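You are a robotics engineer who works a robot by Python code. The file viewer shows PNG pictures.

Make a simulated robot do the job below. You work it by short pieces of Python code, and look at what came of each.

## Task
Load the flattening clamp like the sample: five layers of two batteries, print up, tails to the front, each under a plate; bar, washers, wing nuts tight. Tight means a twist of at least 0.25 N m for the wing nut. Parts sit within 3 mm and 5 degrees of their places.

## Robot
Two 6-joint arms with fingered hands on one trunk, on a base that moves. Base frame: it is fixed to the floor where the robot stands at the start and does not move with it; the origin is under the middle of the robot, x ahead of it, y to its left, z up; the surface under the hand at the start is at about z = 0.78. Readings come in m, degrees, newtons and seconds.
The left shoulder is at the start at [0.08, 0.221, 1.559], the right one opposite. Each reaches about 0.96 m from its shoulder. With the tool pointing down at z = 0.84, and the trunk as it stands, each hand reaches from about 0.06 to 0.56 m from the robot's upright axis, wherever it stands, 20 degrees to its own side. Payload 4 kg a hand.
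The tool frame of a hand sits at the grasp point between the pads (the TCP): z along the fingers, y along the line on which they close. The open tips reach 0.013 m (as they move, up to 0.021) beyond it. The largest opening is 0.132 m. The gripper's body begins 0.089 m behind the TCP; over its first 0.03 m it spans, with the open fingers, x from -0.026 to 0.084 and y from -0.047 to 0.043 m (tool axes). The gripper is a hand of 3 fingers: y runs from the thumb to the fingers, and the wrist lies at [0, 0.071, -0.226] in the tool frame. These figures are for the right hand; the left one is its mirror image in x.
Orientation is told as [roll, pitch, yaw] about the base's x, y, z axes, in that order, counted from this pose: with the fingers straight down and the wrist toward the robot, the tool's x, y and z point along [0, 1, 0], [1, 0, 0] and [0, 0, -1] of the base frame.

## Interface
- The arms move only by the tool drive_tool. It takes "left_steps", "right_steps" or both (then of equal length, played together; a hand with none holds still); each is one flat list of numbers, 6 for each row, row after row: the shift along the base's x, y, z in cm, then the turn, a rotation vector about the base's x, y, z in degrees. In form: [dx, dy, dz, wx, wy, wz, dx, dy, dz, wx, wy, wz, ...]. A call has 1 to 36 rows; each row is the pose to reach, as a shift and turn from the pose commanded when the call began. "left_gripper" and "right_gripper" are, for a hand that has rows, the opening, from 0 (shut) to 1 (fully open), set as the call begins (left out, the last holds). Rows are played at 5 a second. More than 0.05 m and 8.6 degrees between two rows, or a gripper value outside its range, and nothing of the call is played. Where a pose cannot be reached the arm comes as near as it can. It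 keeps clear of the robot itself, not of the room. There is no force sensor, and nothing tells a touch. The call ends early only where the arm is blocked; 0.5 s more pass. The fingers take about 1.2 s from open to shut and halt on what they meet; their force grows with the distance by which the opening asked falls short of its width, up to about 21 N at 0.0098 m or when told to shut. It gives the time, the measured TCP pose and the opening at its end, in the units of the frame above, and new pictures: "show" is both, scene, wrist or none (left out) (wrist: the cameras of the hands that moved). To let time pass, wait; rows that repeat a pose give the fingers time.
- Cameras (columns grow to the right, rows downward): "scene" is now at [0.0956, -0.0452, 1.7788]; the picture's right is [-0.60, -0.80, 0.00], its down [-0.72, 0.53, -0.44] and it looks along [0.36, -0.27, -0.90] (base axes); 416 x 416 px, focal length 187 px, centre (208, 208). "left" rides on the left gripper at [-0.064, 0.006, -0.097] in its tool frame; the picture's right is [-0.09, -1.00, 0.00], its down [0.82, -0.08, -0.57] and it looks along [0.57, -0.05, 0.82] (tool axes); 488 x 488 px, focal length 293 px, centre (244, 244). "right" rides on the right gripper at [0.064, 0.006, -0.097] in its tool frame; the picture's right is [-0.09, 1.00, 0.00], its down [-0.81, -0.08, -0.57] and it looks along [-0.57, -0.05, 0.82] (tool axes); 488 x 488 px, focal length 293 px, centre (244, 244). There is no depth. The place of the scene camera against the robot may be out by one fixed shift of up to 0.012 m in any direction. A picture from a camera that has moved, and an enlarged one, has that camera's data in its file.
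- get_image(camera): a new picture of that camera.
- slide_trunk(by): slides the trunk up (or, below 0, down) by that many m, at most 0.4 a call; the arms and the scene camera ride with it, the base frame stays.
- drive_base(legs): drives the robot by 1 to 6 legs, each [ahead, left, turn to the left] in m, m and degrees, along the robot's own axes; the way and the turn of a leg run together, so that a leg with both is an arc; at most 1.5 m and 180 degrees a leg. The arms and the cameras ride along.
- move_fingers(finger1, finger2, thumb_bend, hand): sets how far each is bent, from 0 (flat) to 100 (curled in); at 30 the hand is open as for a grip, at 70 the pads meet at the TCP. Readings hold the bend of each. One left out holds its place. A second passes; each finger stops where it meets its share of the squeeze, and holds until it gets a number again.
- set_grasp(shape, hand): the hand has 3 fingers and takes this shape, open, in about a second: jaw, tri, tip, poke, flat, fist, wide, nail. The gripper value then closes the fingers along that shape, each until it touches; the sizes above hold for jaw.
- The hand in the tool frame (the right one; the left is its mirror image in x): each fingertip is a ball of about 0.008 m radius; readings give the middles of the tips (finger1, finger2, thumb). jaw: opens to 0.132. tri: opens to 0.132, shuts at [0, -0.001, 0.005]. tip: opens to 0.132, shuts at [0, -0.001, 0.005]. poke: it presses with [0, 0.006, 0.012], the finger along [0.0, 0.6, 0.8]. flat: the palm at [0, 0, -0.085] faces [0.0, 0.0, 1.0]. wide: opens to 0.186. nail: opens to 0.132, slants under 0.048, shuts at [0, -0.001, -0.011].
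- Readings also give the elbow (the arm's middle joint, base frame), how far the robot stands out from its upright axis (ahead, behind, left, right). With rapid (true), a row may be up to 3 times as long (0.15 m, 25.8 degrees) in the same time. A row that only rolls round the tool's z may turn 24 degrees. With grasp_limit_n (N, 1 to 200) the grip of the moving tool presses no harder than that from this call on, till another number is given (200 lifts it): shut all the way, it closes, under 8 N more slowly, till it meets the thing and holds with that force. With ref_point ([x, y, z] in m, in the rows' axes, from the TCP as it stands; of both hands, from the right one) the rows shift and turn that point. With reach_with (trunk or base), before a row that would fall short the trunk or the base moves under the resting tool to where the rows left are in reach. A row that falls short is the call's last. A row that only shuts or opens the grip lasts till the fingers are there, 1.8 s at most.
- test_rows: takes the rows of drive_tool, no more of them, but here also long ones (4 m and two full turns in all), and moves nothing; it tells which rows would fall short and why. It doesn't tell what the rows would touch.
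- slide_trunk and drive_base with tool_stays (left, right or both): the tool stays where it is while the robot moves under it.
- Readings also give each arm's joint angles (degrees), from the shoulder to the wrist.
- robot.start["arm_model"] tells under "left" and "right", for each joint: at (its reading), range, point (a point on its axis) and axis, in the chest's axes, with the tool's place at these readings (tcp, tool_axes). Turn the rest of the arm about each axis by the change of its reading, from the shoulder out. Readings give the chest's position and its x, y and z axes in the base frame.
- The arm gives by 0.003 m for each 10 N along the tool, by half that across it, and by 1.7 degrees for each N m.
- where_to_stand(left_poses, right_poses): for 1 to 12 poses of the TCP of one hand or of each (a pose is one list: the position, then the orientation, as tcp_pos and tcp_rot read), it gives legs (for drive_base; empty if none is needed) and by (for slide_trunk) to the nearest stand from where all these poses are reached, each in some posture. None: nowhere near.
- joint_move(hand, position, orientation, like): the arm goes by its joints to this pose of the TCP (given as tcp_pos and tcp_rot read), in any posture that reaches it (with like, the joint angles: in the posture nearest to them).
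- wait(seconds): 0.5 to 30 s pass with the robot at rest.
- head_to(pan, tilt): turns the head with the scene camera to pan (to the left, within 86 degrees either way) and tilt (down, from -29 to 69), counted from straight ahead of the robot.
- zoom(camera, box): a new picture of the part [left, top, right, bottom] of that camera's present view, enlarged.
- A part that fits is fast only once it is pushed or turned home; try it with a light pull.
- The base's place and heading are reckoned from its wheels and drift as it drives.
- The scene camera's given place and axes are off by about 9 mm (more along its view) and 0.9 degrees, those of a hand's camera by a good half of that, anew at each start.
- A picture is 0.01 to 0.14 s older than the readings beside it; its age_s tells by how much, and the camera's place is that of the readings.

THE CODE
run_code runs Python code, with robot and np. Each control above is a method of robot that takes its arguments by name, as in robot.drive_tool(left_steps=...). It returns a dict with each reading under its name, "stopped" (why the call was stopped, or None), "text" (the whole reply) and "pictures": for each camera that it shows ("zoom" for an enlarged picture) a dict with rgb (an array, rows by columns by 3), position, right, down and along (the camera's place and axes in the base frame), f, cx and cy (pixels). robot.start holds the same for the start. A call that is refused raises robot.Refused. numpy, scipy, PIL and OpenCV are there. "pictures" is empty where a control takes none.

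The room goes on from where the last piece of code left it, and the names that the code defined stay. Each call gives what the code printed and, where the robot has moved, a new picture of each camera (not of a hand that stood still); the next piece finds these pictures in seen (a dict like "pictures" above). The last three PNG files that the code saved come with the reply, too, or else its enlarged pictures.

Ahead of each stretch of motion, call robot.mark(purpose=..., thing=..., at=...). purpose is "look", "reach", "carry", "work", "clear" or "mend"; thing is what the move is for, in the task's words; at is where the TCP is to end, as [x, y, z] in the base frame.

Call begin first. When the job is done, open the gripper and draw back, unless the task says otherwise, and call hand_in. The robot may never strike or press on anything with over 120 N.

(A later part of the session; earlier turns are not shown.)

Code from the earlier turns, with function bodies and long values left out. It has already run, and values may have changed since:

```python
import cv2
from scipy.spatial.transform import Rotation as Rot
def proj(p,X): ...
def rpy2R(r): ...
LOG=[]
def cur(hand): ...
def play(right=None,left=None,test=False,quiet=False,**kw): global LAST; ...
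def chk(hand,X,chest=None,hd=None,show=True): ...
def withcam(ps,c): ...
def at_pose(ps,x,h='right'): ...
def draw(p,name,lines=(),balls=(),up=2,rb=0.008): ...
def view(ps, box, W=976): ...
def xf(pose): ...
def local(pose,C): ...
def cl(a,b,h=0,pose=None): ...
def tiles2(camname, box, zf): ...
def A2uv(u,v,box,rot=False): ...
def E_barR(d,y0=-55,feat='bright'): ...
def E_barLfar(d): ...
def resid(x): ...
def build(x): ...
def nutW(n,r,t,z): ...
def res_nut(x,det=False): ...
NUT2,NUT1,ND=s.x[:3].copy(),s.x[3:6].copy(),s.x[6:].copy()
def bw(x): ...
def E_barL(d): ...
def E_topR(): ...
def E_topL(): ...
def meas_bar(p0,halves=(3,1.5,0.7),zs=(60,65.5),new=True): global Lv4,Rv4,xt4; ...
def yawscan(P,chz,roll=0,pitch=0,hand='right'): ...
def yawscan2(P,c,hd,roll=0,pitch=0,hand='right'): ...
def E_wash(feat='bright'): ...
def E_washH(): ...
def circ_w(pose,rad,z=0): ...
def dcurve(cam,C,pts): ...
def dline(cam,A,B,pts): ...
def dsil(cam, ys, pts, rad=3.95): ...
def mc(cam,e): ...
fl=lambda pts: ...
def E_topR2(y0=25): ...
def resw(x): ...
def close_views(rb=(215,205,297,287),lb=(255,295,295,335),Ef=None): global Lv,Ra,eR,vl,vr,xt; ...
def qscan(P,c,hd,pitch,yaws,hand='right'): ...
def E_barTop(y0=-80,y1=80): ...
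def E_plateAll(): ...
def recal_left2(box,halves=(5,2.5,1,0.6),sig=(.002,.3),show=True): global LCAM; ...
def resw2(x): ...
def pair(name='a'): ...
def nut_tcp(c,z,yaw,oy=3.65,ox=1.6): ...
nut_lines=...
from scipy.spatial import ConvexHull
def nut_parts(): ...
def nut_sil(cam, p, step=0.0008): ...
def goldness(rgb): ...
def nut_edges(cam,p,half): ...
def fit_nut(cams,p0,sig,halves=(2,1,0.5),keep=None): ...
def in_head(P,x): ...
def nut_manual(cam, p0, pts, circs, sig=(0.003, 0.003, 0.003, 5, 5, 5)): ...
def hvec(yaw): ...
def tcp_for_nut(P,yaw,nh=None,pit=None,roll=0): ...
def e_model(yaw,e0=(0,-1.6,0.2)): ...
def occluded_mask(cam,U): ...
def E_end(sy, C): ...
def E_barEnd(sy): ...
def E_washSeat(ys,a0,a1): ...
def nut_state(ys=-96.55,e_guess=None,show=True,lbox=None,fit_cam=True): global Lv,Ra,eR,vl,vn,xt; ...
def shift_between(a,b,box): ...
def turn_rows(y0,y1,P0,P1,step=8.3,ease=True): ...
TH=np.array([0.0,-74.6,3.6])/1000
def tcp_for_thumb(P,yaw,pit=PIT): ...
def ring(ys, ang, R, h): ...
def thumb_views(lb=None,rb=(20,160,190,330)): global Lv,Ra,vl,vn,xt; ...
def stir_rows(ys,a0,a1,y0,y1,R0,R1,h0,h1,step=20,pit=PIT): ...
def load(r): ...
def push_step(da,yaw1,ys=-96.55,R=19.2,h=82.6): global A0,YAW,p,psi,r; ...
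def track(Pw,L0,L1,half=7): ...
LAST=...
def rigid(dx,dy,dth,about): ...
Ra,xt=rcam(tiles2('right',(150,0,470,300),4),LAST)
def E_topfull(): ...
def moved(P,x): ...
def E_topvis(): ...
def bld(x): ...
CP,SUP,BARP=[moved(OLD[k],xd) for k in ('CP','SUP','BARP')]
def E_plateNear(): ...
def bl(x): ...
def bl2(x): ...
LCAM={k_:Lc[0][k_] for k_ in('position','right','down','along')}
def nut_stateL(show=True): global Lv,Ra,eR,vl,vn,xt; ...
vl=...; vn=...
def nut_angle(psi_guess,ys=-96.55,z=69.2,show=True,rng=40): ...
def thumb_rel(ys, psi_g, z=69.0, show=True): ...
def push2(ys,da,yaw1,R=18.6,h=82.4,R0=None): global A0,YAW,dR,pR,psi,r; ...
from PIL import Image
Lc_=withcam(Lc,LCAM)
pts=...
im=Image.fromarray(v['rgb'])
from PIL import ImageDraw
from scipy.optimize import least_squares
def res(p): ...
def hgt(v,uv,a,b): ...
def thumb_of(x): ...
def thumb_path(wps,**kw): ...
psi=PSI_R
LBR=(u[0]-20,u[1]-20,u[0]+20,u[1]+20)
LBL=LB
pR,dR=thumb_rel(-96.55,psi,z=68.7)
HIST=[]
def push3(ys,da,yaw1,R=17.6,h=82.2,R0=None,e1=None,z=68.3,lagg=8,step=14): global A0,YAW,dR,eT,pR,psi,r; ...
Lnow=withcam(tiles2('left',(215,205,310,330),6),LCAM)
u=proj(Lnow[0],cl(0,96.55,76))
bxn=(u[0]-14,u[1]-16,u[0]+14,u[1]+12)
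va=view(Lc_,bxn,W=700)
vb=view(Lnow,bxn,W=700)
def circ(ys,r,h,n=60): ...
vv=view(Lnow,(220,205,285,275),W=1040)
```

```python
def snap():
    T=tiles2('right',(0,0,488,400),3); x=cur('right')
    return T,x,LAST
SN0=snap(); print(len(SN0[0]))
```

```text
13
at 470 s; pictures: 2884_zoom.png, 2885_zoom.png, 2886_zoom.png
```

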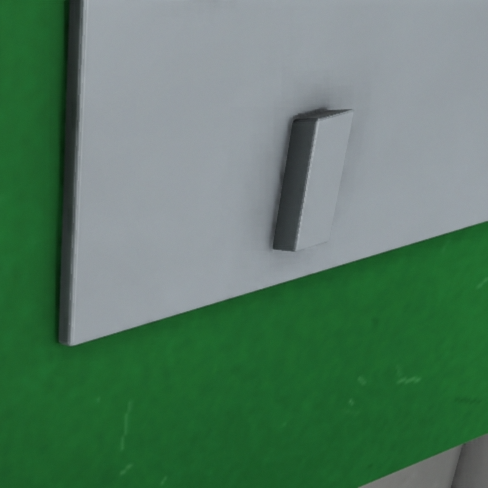

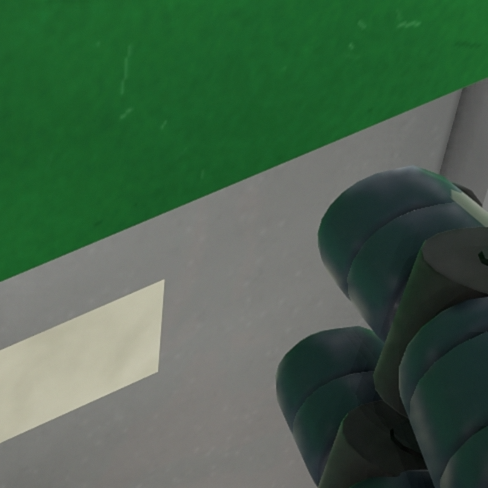

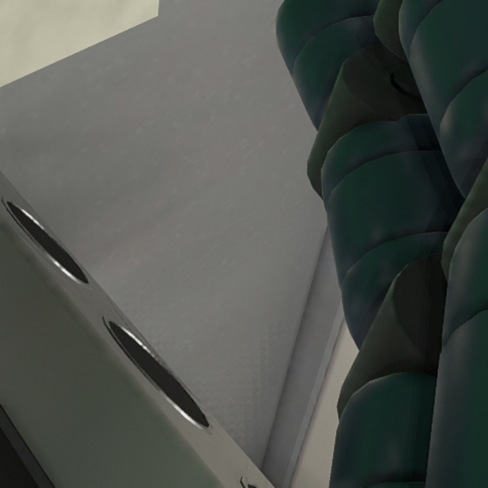

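```python
def ease(ys,mm=9.0):
    n=np.array([-np.sin(np.radians(psi)),np.cos(np.radians(psi)),0]); x=cur('right')
    X=np.array([np.r_[x[:3]+n*mm/1000*s,x[3:]] for s in (0.4,0.85,1.0)])
    robot.mark(purpose='clear',thing='wing nut',at=[float(v) for v in X[-1][:3]])
    return play(right=X,quiet=True)
def relpose(SA,SB,zm=0.7815,show=False):
    # cameras at their commanded poses; returns the pose error of A less that of B, at the TCP
    A=at_pose(SA[0],SA[1]); B=at_pose(SB[0],SB[1]); ob=[]
    def prep(im):
        g=cv2.cvtColor(np.asarray(im).astype(np.uint8),cv2.COLOR_RGB2GRAY).astype(np.float32)
        g=np.log(cv2.GaussianBlur(g,(0,0),1.0)+4); return g-cv2.GaussianBlur(g,(0,0),8)
    GA=[prep(p['rgb']) for p in A]; GB=[prep(p['rgb']) for p in B]
    def onplane(p,u,v,z):
        d=np.asarray(p['along'])+np.multiply.outer((u-p['cx'])/p['f'],np.asarray(p['right']))+np.multiply.outer((v-p['cy'])/p['f'],np.asarray(p['down']))
        return np.asarray(p['position'])+d*((z-p['position'][2])/d[...,2])[...,None]
    H=24; S=22
    for ia,p in enumerate(A[1:],1):
        rgb=np.asarray(p['rgb']).astype(float)
        for u in range(H+4,488-H,40):
            for v in range(H+4,488-H,40):
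                w=rgb[v-H:v+H,u-H:u+H]; green=((w[...,1]>1.35*w[...,0])&(w[...,1]>1.35*w[...,2])).mean()
                c=w.reshape(-1,3); grey=((c.max(1)-c.min(1))<0.22*c.max(1)).mean()
                P0=onplane(p,np.array(u*1.),np.array(v*1.),zm); lp=local(CP,P0)
                if green>0.995: z=zm
                elif grey>0.99 and lp[0]<-0.16: z=0.0
                else: continue
                U,V=np.meshgrid(np.arange(u-H-S,u+H+S)+.5,np.arange(v-H-S,v+H+S)+.5); Xw=onplane(p,U,V,z); P=onplane(p,np.array(u*1.),np.array(v*1.),z)
                best=None
                for ib,q in enumerate(B[1:],1):
                    uv=proj(q,P); mg=min(uv.min(),488-uv.max())
                    if best is None or mg>best[0]: best=(mg,ib)
                if best[0]<H+6: continue
                q=B[best[1]]; uv=proj(q,Xw).astype(np.float32)
                Wb=cv2.remap(GB[best[1]],uv[...,0]-.5,uv[...,1]-.5,cv2.INTER_CUBIC)
                M=cv2.matchTemplate(Wb,GA[ia][v-H:v+H,u-H:u+H],cv2.TM_CCOEFF_NORMED); j,i=np.unravel_index(M.argmax(),M.shape)
                if M.max()<0.55 or min(i,j)<2 or max(i,j)>2*S-2: continue
                M2=M.copy(); M2[max(0,j-4):j+5,max(0,i-4):i+5]=-1
                if M2.max()>0.85*M.max(): continue
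                di=0.5*(M[j,i-1]-M[j,i+1])/(M[j,i-1]-2*M[j,i]+M[j,i+1]); dj=0.5*(M[j-1,i]-M[j+1,i])/(M[j-1,i]-2*M[j,i]+M[j+1,i])
                Pb=onplane(p,np.array(u+i+di-S),np.array(v+j+dj-S),z)
                ob.append((ia,u,v,Pb,z))
    t0=SA[1][:3]
    def res(e):
        Rm=Rot.from_rotvec(np.radians(e[3:])).as_matrix()
        return np.concatenate([proj(A[ia],t0+Rm.T@(Pb-t0-e[:3]/1000))-[u,v] for ia,u,v,Pb,z in ob])
    s=least_squares(res,np.zeros(6),loss='cauchy',f_scale=0.3); e=s.x
    Rt=rpy2R(SA[1][3:]); et=Rt.T@e[:3]; er=Rt.T@e[3:]; rr=np.hypot(*s.fun.reshape(-1,2).T)
    print('%d points (%d floor), %d within 0.5 px; give in tool axes: %s mm, %s deg'%(len(ob),sum(o[4]==0 for o in ob),(rr<0.5).sum(),et.round(2),er.round(3)))
    return et,er
r=ease(-96.55); load(r); SN1=snap(); et,er=relpose(SN0,SN1)
print('force from turn %.1f N, from shift %.1f N'%(abs(er[2])/1.7/0.075,abs(et[0])/0.15))
Image.fromarray(np.asarray(SN1[0][0]['rgb'])).save('a.png')
```

```text
yaw give 0.10 deg -> 0.8 N at the thumb; TCP give side 1.6 ahead 0.1 up 1.0; thumb [-0.0001, -0.0749, 0.004]
306 points (64 floor), 265 within 0.5 px; give in tool axes: [-3.59 -0.88  0.67] mm, [ 0.065 -0.346 -0.687] deg
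force from turn 5.4 N, from shift 24.0 N
at 472 s; pictures: scene, right, a.png
```

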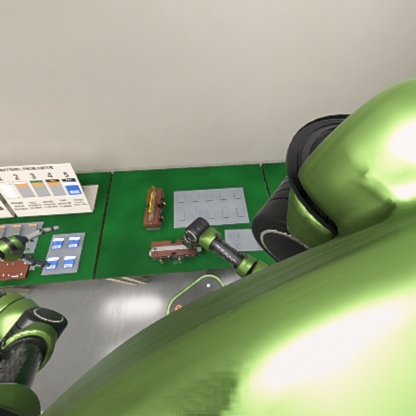

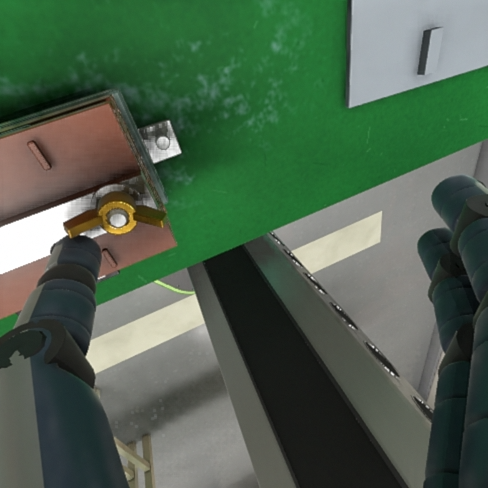

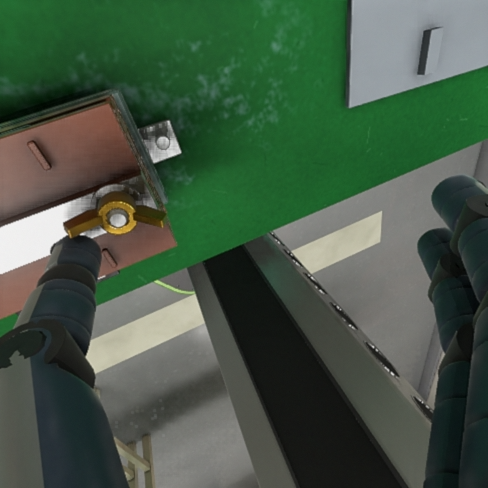

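```python
D=sorted([(r_['right_bend'][2],*r_['right_fingertips'][2],r_['right_grip_width']) for c,r_ in LOG if r_['right_shape']=='jaw'])
D=np.array(D); 
for b in np.unique(np.round(D[:,0]/2)*2):
    m=np.abs(D[:,0]-b)<=1; print(m.sum(),D[m].mean(0).round(4))
print(TH,ND)
```

```text
3 [24.6667  0.0003 -0.0761  0.0039  0.1316]
8 [27.375   0.     -0.0754  0.0039  0.1315]
16 [30.3125 -0.     -0.0747  0.0039  0.1311]
6 [31.      0.     -0.0742  0.0038  0.1304]
2 [37.      0.0002 -0.0633  0.0042  0.1077]
7 [41.     -0.0006 -0.0561  0.0036  0.095 ]
45 [41.8444 -0.0001 -0.0561  0.004   0.094 ]
4 [44.75   -0.0003 -0.0505  0.0043  0.081 ]
41 [46.6098 -0.0001 -0.0482  0.004   0.0786]
31 [47.1613 -0.0001 -0.0477  0.004   0.078 ]
23 [52.9565 -0.     -0.0358  0.0039  0.0551]
25 [53.12   -0.     -0.0357  0.004   0.0551]
4 [57.      0.0004 -0.0293  0.0029  0.0411]
5 [57.2     0.0004 -0.0292  0.003   0.0412]
1 [60.      0.0002 -0.0247  0.0043  0.0316]
5 [62.4     0.0003 -0.0204  0.0036  0.0249]
10 [64.6     0.     -0.0159  0.0028  0.0184]
20 [66.1     0.0002 -0.0133  0.0024  0.0137]
18 [67.4444  0.     -0.0118  0.0031  0.0087]
1 [71.     -0.0002 -0.003   0.0019  0.    ]
[ 0.     -0.0746  0.0036] [ 7.83366115 10.56560483  4.35235193  1.65839967  5.931182   16.67550257 20.14052888 19.44144462 13.35340779  7.94181359 11.58688285  3.0237467 ]
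at 472 s; pictures: none, as the robot has not moved
```

```python
def wingpt(ys,psi,al,off,h):
    w=np.array([np.cos(np.radians(psi)),np.sin(np.radians(psi)),0]); n=np.array([-w[1],w[0],0]); return cl(0,ys,h)+(al*w+off*n)/1000
def see(ys,psi_g,z=67.9,rb=(0,150,190,340),rng=0,tip=None):
    global psi,pR,dR
    thumb_views(lb=LBR if ys<0 else LBL,rb=rb)
    g=goldness(np.asarray(vn['rgb']))>0.5; best=None
    for a in psi_g+np.arange(-rng,rng+1,5):
      for dx in (-4.5,-3,-1.5,0,1.5):
        for dy in (-4.5,-3,-1.5,0,1.5):
            p=np.r_[cl(dx,ys+dy,z),0,0,a]; R_,t_=xf(p); M=np.zeros(g.shape,np.uint8)
            for V in nut_parts():
                U=proj(vn,V@R_.T+t_); cv2.fillConvexPoly(M,np.round(U[ConvexHull(U).vertices]).astype(np.int32),1)
            sc=(g&(M>0)).sum()
            if best is None or sc>best[0]: best=(sc,p)
    p=fit_nut([vn],best[1],[.002,.002,.0003,.01,.01,3],halves=(1.2,0.6))
    hx,hy=hvec(xt[5]); T=xt[:3]+rpy2R(xt[3:])@(np.array([0.0002,-0.0752,0.0037]) if tip is None else np.array(tip))+(1.1*hx+[0,0,2.3])/1000
    d=(T-p[:3])*1000; w=np.array([np.cos(np.radians(p[5])),np.sin(np.radians(p[5])),0]); n=np.array([-w[1],w[0],0])
    print('wing %.1f; thumb along %.1f, off %.1f, above base %.1f; nut seen at'%(p[5],d@w,d@n,d[2]),(local(CP,p[:3])*1000-[0,ys,0]).round(1))
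    draw(vn,'a',lines=nut_lines(p),balls=[T],up=1); Image.fromarray(vl['rgb']).rotate(180).save('b.png')
    psi=p[5]; pR,dR=p,d; return d@w,d@n,d[2]
eT=np.array([0.0031,0.0024,0.0021]); YAW=-27
Pe=wingpt(-96.55,psi,17.3,12.5,81.4)-eT; P0=thumb_of(cur('right'))
X=thumb_path([((P0+Pe)/2+(wingpt(-96.55,psi,0,1.5,0)-cl(0,-96.55,0)),-20,-66),(Pe,-20,YAW)],v=0.03,w=8.2); m=chk('right',X); assert min(m)>=4
robot.mark(purpose='reach',thing='wing nut',at=[float(v) for v in X[-1][:3]])
r=play(right=X,quiet=True,grasp_limit_n=10); load(r); see(-96.55,psi)
```

```text
right [35, 40, 41, 38, 35, 32, 29, 26, 23, 20, 20] last q [-10 -13   0  99  18 -95  63]
yaw give 0.00 deg -> 0.0 N at the thumb; TCP give side 1.0 ahead 1.1 up -0.1; thumb [-0.0001, -0.0751, 0.004]
94/128 med 0.11
wing -1013.7; thumb along 17.8, off 12.6, above base 13.8; nut seen at [-2.4 -1.7 67.3]
at 474 s; pictures: scene, right, a.png, b.png
```

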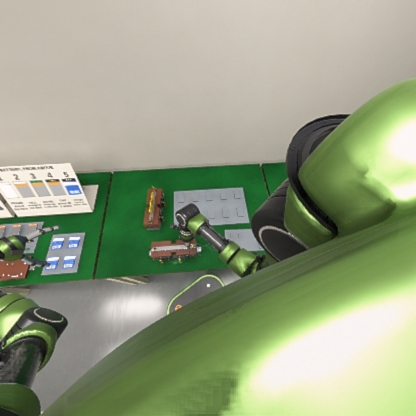

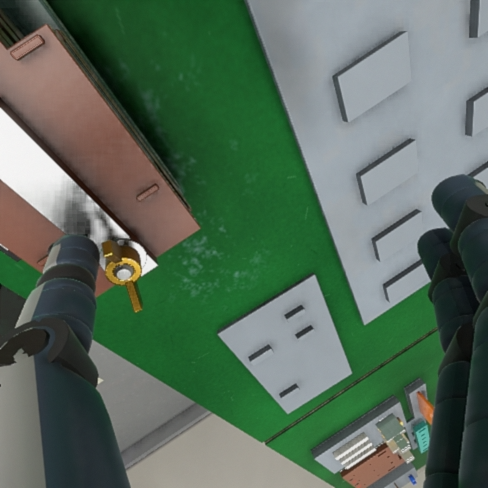

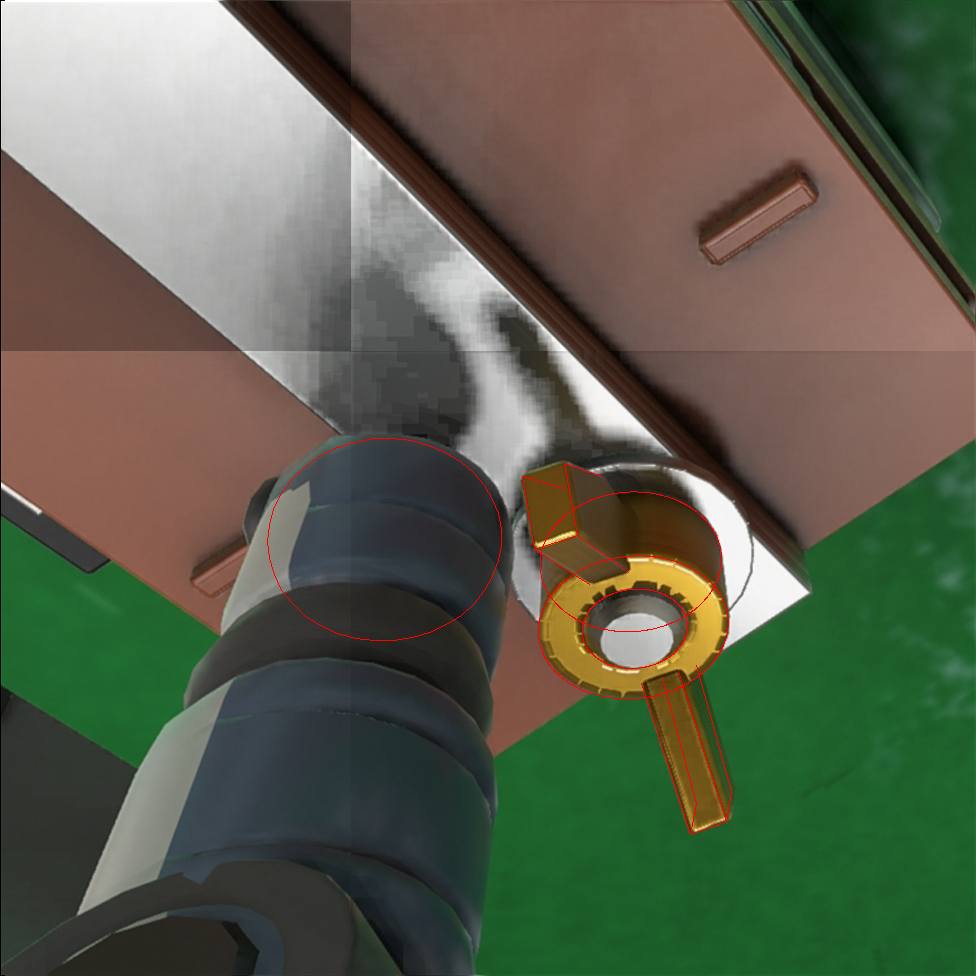

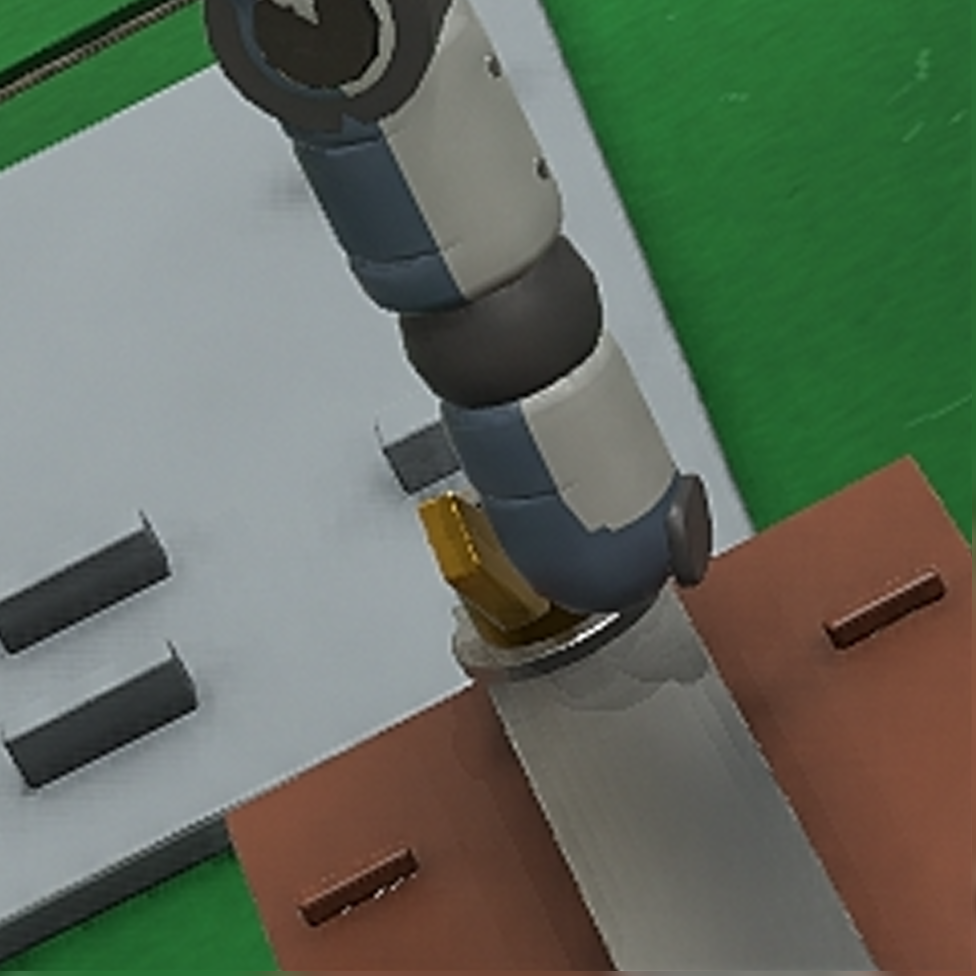

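```python
SN0=snap(); psi0=psi
robot.mark(purpose='work',thing='wing nut',at=[float(v) for v in cur('right')[:3]])
r=robot.move_fingers(thumb_bend=38,hand='right'); LAST=r
print(r['stopped'],r['t'],r['right_bend'],r['right_fingertips']); load(r)
SN1=snap(); et,er=relpose(SN1,SN0)
see(-96.55,psi0-15,rng=25,tip=r['right_fingertips'][2]); print('turned',psi-psi0)
```

```text
None 475.8 [30.0, 30.0, 35.0] [[0.0123, 0.0744, 0.0054], [-0.0116, 0.0742, 0.0061], [0.0001, -0.067, 0.0037]]
yaw give 0.00 deg -> 0.0 N at the thumb; TCP give side -0.5 ahead -1.6 up -0.1; thumb [0.0001, -0.067, 0.0037]
346 points (0 floor), 281 within 0.5 px; give in tool axes: [ 0.41 -1.94 -0.61] mm, [ 0.221 -0.047  0.072] deg
83/102 med 0.14
wing -1025.8; thumb along 15.8, off 10.6, above base 16.5; nut seen at [-1.4 -2.9 67.8]
turned -12.151295801215383
at 476 s; pictures: scene, right, a.png, b.png
```

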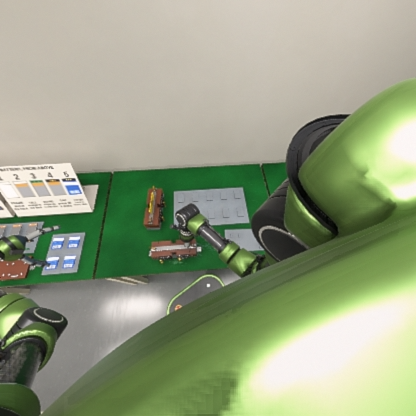

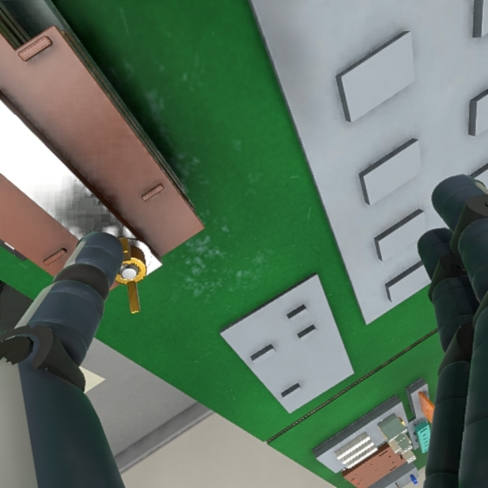

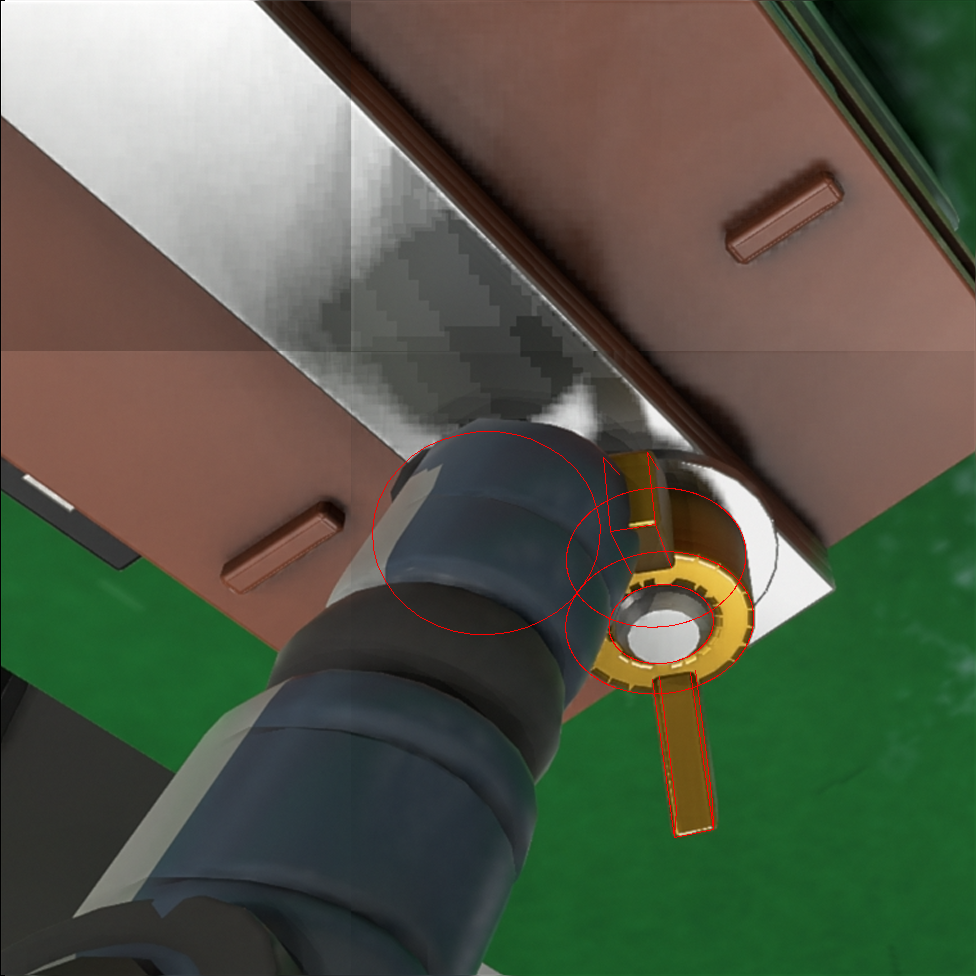

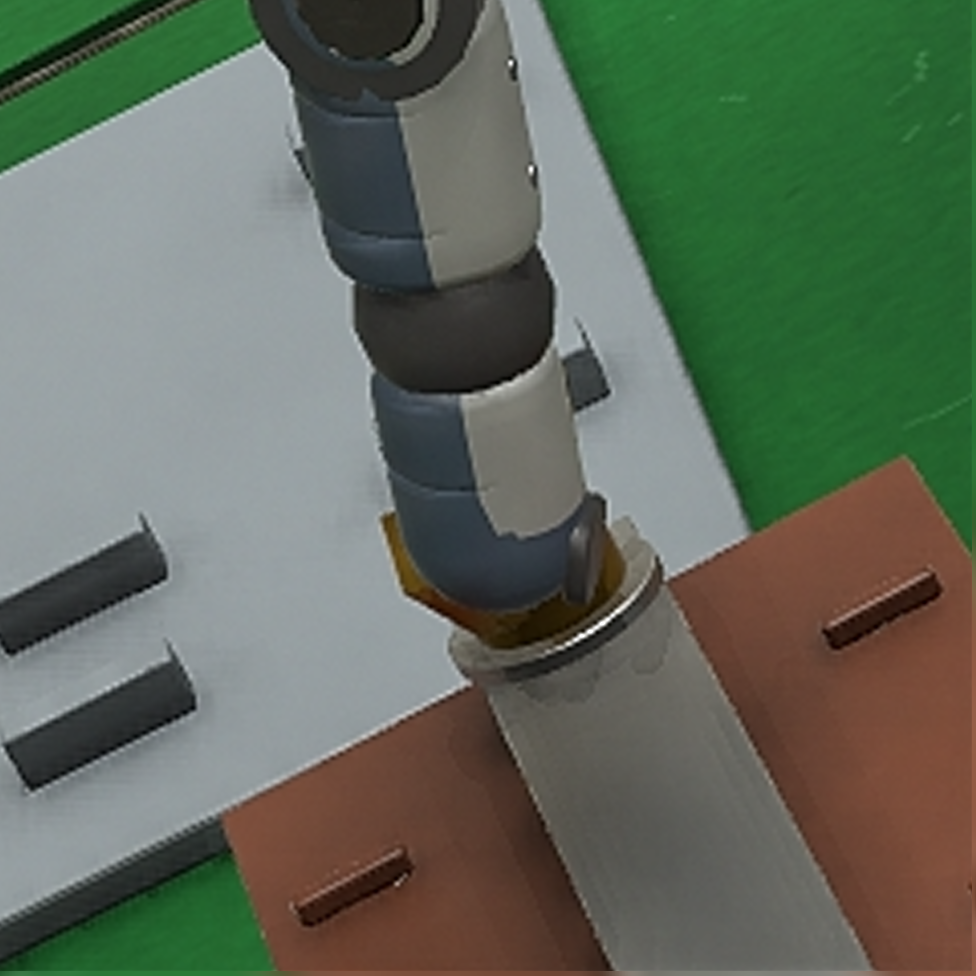

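```python
r=robot.wait(seconds=1.0); LAST=r
print(r['t'],r['right_bend'],r['right_fingertips'][2]); load(r)
SN2=snap(); et,er=relpose(SN2,SN0)
see(-96.55,psi,rng=10,tip=r['right_fingertips'][2]); print('turned',psi-psi0)
```

```text
477.3 [30.0, 30.0, 38.0] [0.0006, -0.0632, 0.0044]
yaw give -0.10 deg -> -0.8 N at the thumb; TCP give side 0.7 ahead -2.3 up 0.3; thumb [0.0006, -0.0632, 0.0044]
338 points (0 floor), 280 within 0.5 px; give in tool axes: [ 0.38 -2.03 -0.38] mm, [ 0.16  -0.048  0.136] deg
69/96 med 0.12
wing -1034.5; thumb along 16.0, off 9.5, above base 17.4; nut seen at [-1.7 -2.8 67.6]
turned -20.86469338654001
at 478 s; pictures: scene, a.png, b.png
```

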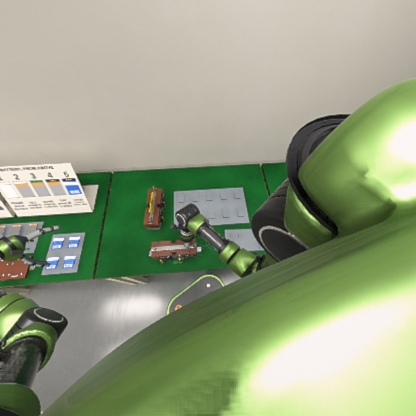

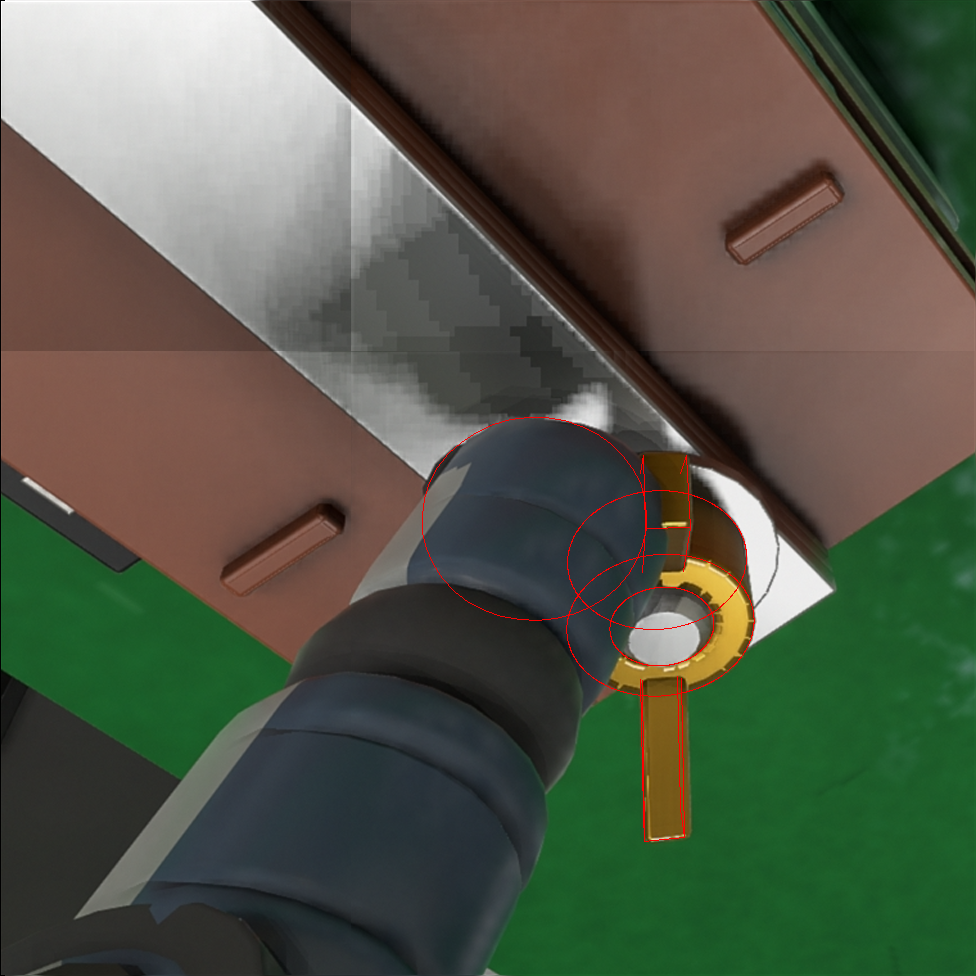

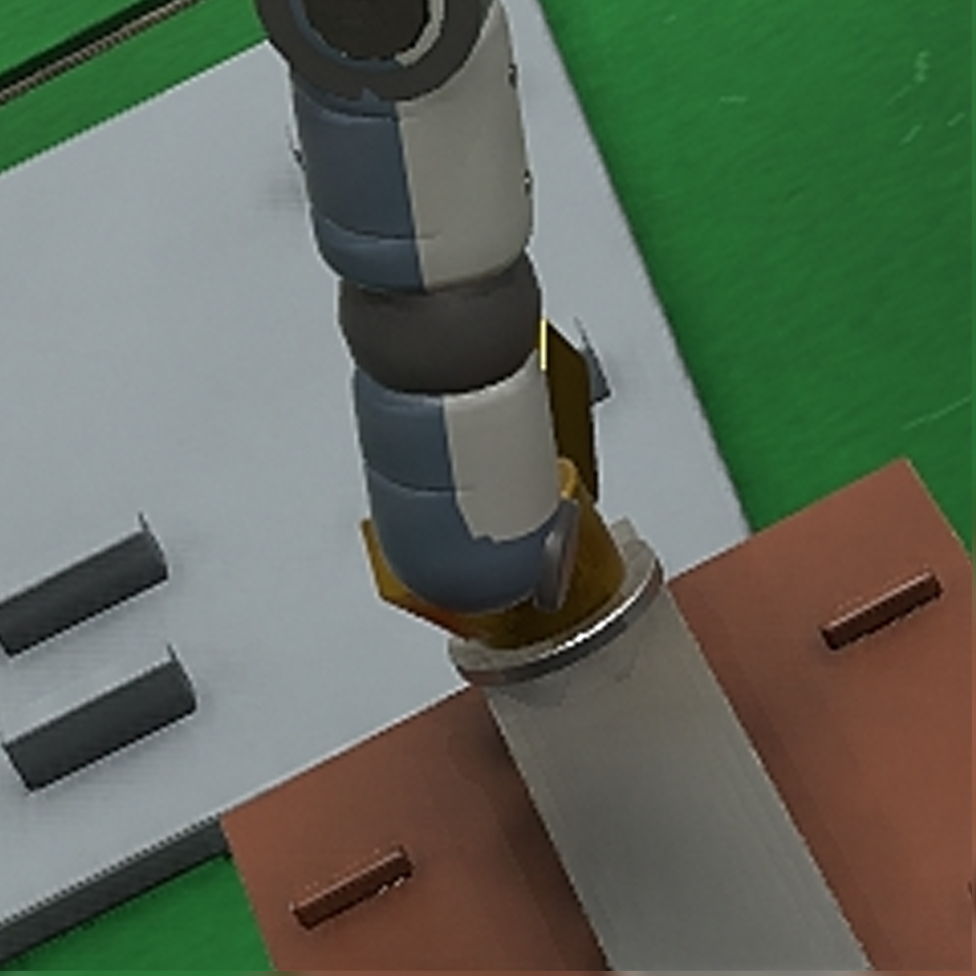

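```python
def orbit(ys,da,dyaw=None,dR=0.0,dh=0.0,e1=None,tip=(0,-0.0617,0.0037),step=8.0,**kw):
    global eT,YAW,r
    x=cur('right'); tip=np.array(tip); dyaw=da if dyaw is None else dyaw
    e0=eT.copy(); e1=e0 if e1 is None else np.array(e1)/1000
    d=x[:3]+rpy2R(x[3:])@tip+e0-cl(0,ys,0); R0=np.hypot(*d[:2])*1000; a0=np.degrees(np.arctan2(d[1],d[0])); h0=d[2]*1000
    n=int(np.ceil(max(abs(dyaw),abs(da)*0.6)/step))+1; s=np.clip((np.arange(1,n+1.)-0.5)/(n-1),0,1); X=[]
    for t in s:
        rot=np.array([0,x[4],x[5]-dyaw*t]); X.append(np.r_[ring(ys,a0-da*t,R0+dR*t,h0+dh*t)-(e0+(e1-e0)*t)-rpy2R(rot)@tip,rot])
    X=np.array(X); m=chk('right',X,show=False); print('R0 %.1f h0 %.1f margins'%(R0,h0),min(m),'rows',n)
    if min(m)<3: print('limit',m); return None
    robot.mark(purpose='work',thing='wing nut',at=[float(v) for v in X[-1][:3]])
    r=play(right=X,quiet=True,**kw); eT=e1; YAW=X[-1][5]; print(r['t'],'bend',r['right_bend']); load(r); return r
psi0=psi
orbit(-96.55,85,dR=0.5,dh=-2.2,e1=(2.2,2.4,2.1),grasp_limit_n=19)
see(-96.55,psi0-80,rng=20,tip=r['right_fingertips'][2],z=67.6); print('turned',psi-psi0)
```

```text
R0 16.7 h0 85.7 margins 21 rows 12
480.7 bend [30.0, 30.0, 36.0]
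yaw give 0.00 deg -> 0.0 N at the thumb; TCP give side 1.0 ahead -5.1 up 1.9; thumb [0.0, -0.063, 0.0045]
82/105 med 0.10
wing -1107.1; thumb along 17.0, off 8.8, above base 16.9; nut seen at [-1.5 -5.1 67.1]
turned -72.54356630034044
at 481 s; pictures: scene, right, a.png, b.png
```

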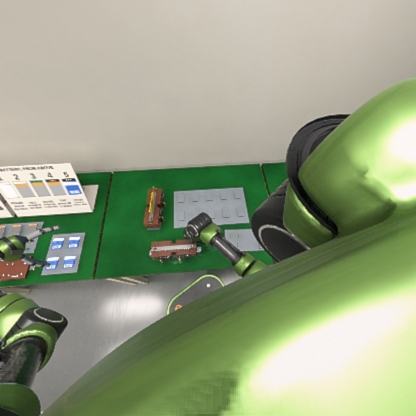

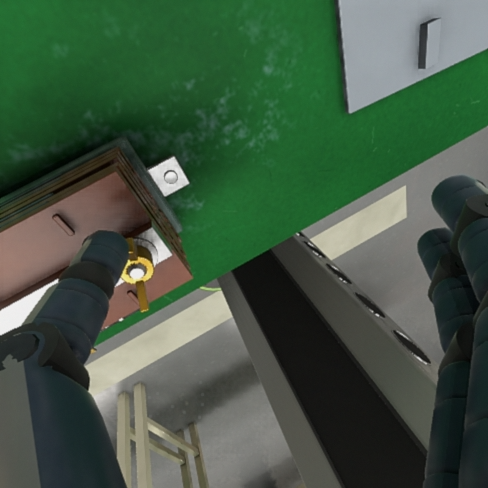

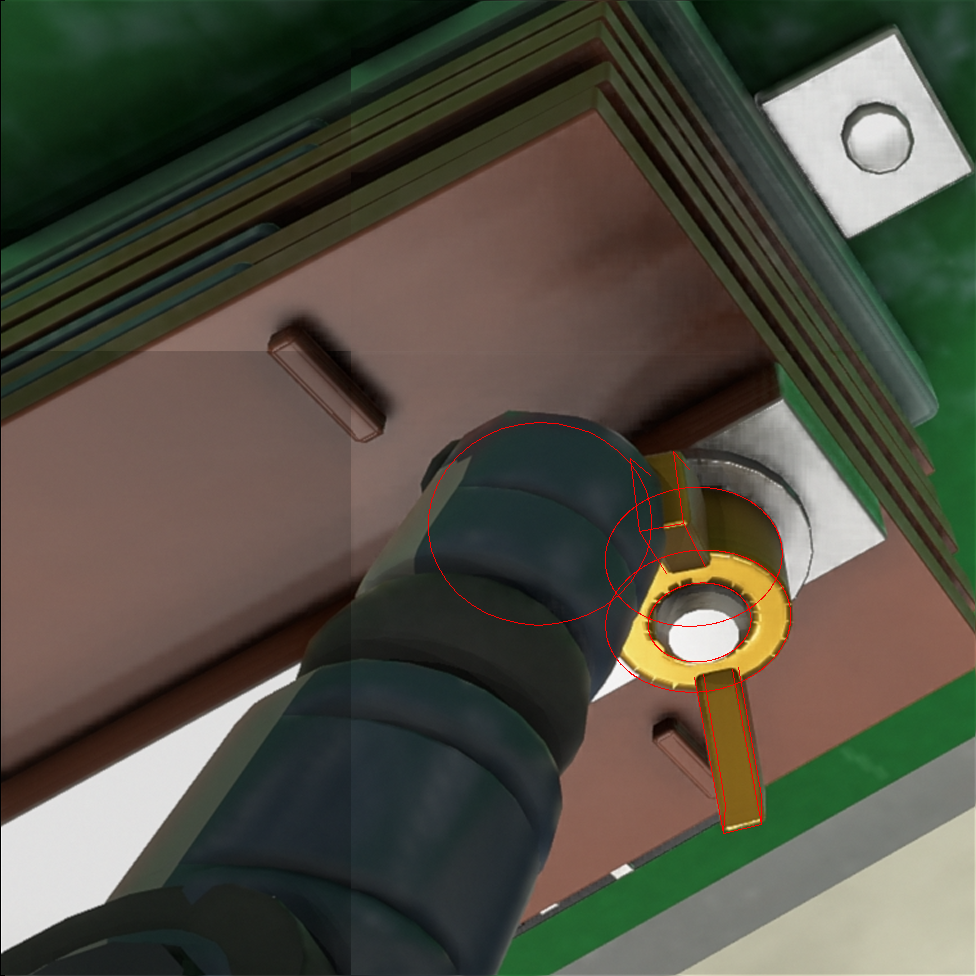

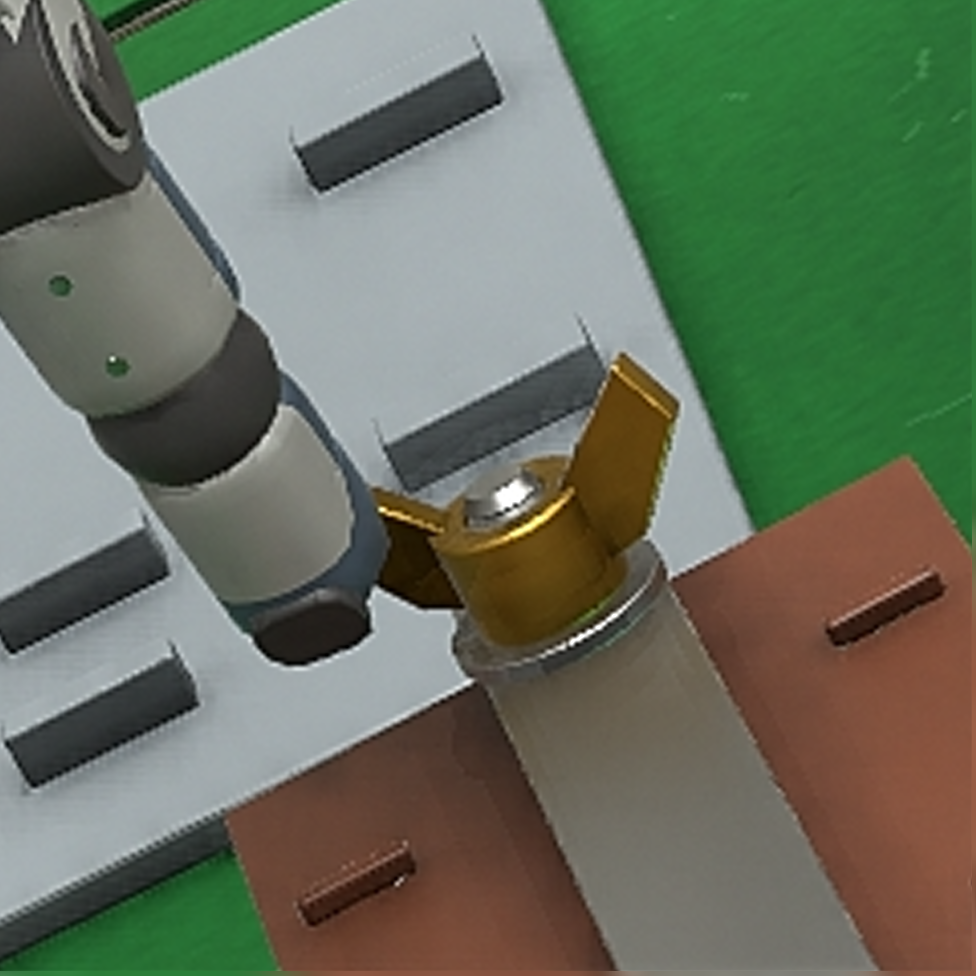

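```python
import os,glob
print(os.getcwd()); fs=sorted(glob.glob('*_zoom.png'),key=lambda f:int(f.split('_')[0])); print(len(fs),fs[-3:])
im=Image.open(fs[-1]); print(im.info)
```

```text
/workdir/runs/start0
0 []
Traceback (most recent call last):
  File "code219", line 3, in <module>
    im=Image.open(fs[-1]); print(im.info)
                  ~~^^^^
IndexError: list index out of range
at 481 s; pictures: none, as the robot has not moved
```

```python
Lnow2=withcam(tiles2('left',(215,205,310,330),6),LCAM)
out=[]
for L_ in (Lc_,Lnow,Lnow2):
    row=[]
    for ys in (-96.55,96.55):
        u=proj(L_[0],cl(0,ys,76)); s_=11 if ys<0 else 14
        row.append(view(L_,(u[0]-s_,u[1]-s_,u[0]+s_,u[1]+s_),W=500)['rgb'][::-1,::-1][:499,:499])
    out.append(np.vstack(row))
Image.fromarray(np.hstack(out)).save('a.png')
```

```text
at 481 s; pictures: a.png
```

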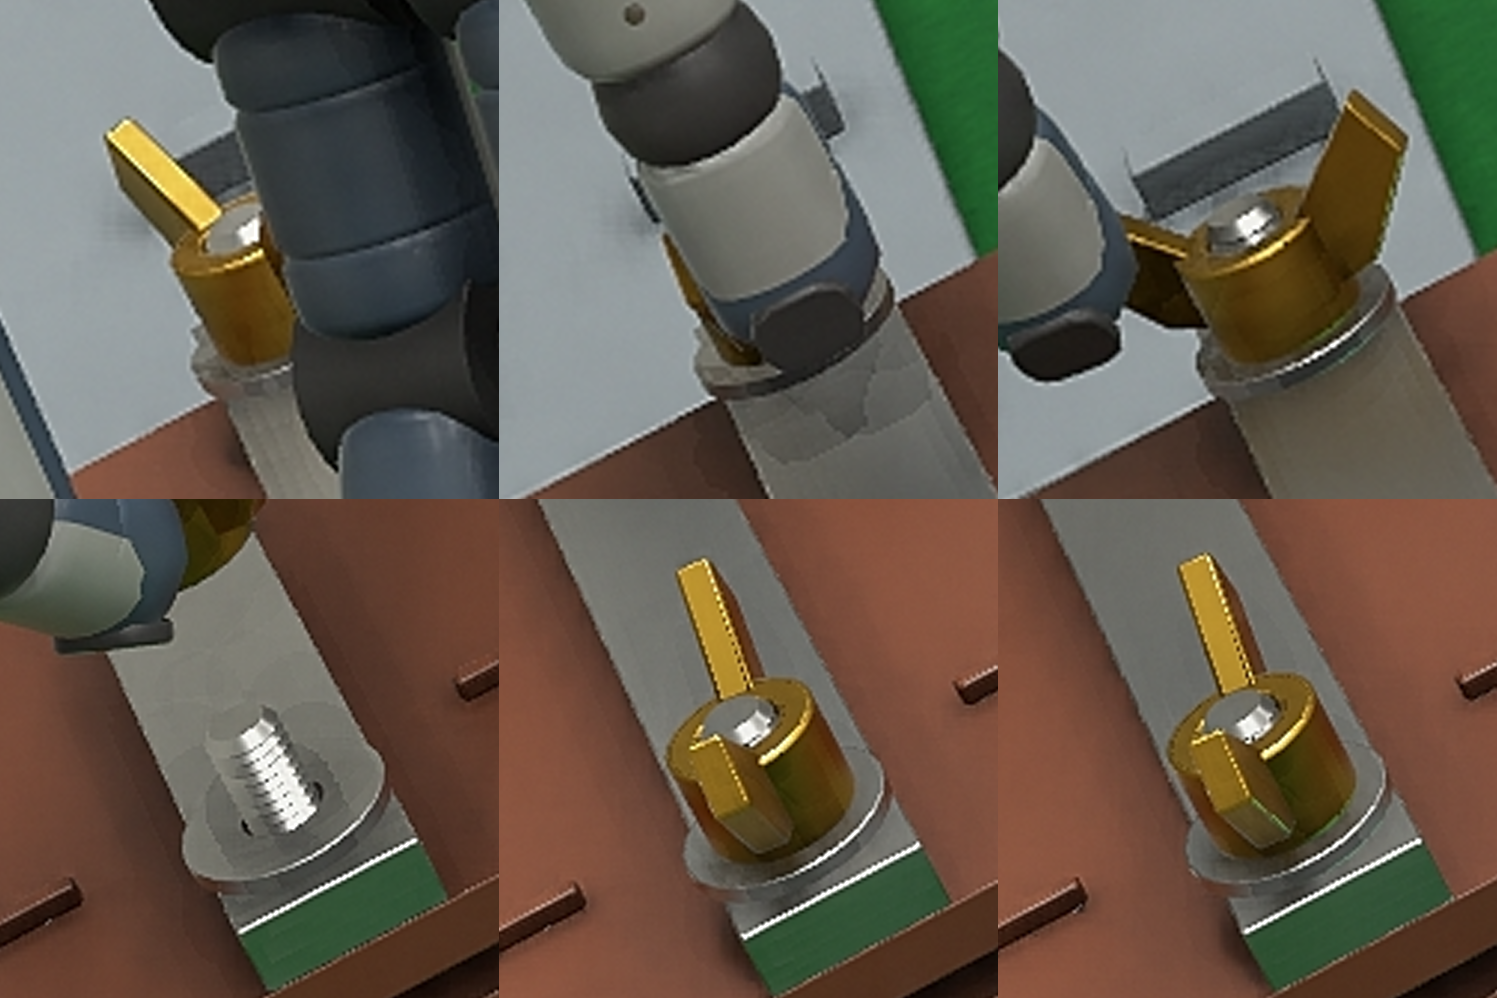

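```python
def studview(L_,ys,s_,W=700):
    u=proj(L_[0],cl(0,ys,79)); return view(L_,(u[0]-s_,u[1]-s_,u[0]+s_,u[1]+s_),W=W)
vR0=studview(Lc_,-96.55,5.5); vR1=studview(Lnow2,-96.55,5.5); vL1=studview(Lnow2,96.55,7); vL0=studview(Lc_,96.55,7)
def grid(v):
    im=Image.fromarray(v['rgb'][:699,:699]); d=ImageDraw.Draw(im)
    for k in range(0,700,50):
        for j in range(0,700,50): d.ellipse([k-1,j-1,k+1,j+1],fill='cyan')
    return np.asarray(im)
Image.fromarray(np.hstack([grid(vR0),grid(vR1)])).save('a.png'); Image.fromarray(np.hstack([grid(vL0),grid(vL1)])).save('b.png')
for v,ys in ((vR1,-96.55),(vL1,96.55)): print(proj(v,cl(0,ys,80))-proj(v,cl(0,ys,79)),proj(v,cl(1,ys,79))-proj(v,cl(0,ys,79)))
```

```text
[12.7458644  23.85897866] [ 24.92929032 -13.0870812 ]
[12.09703371 22.48521049] [ 25.71810816 -13.5103373 ]
at 481 s; pictures: a.png, b.png
```

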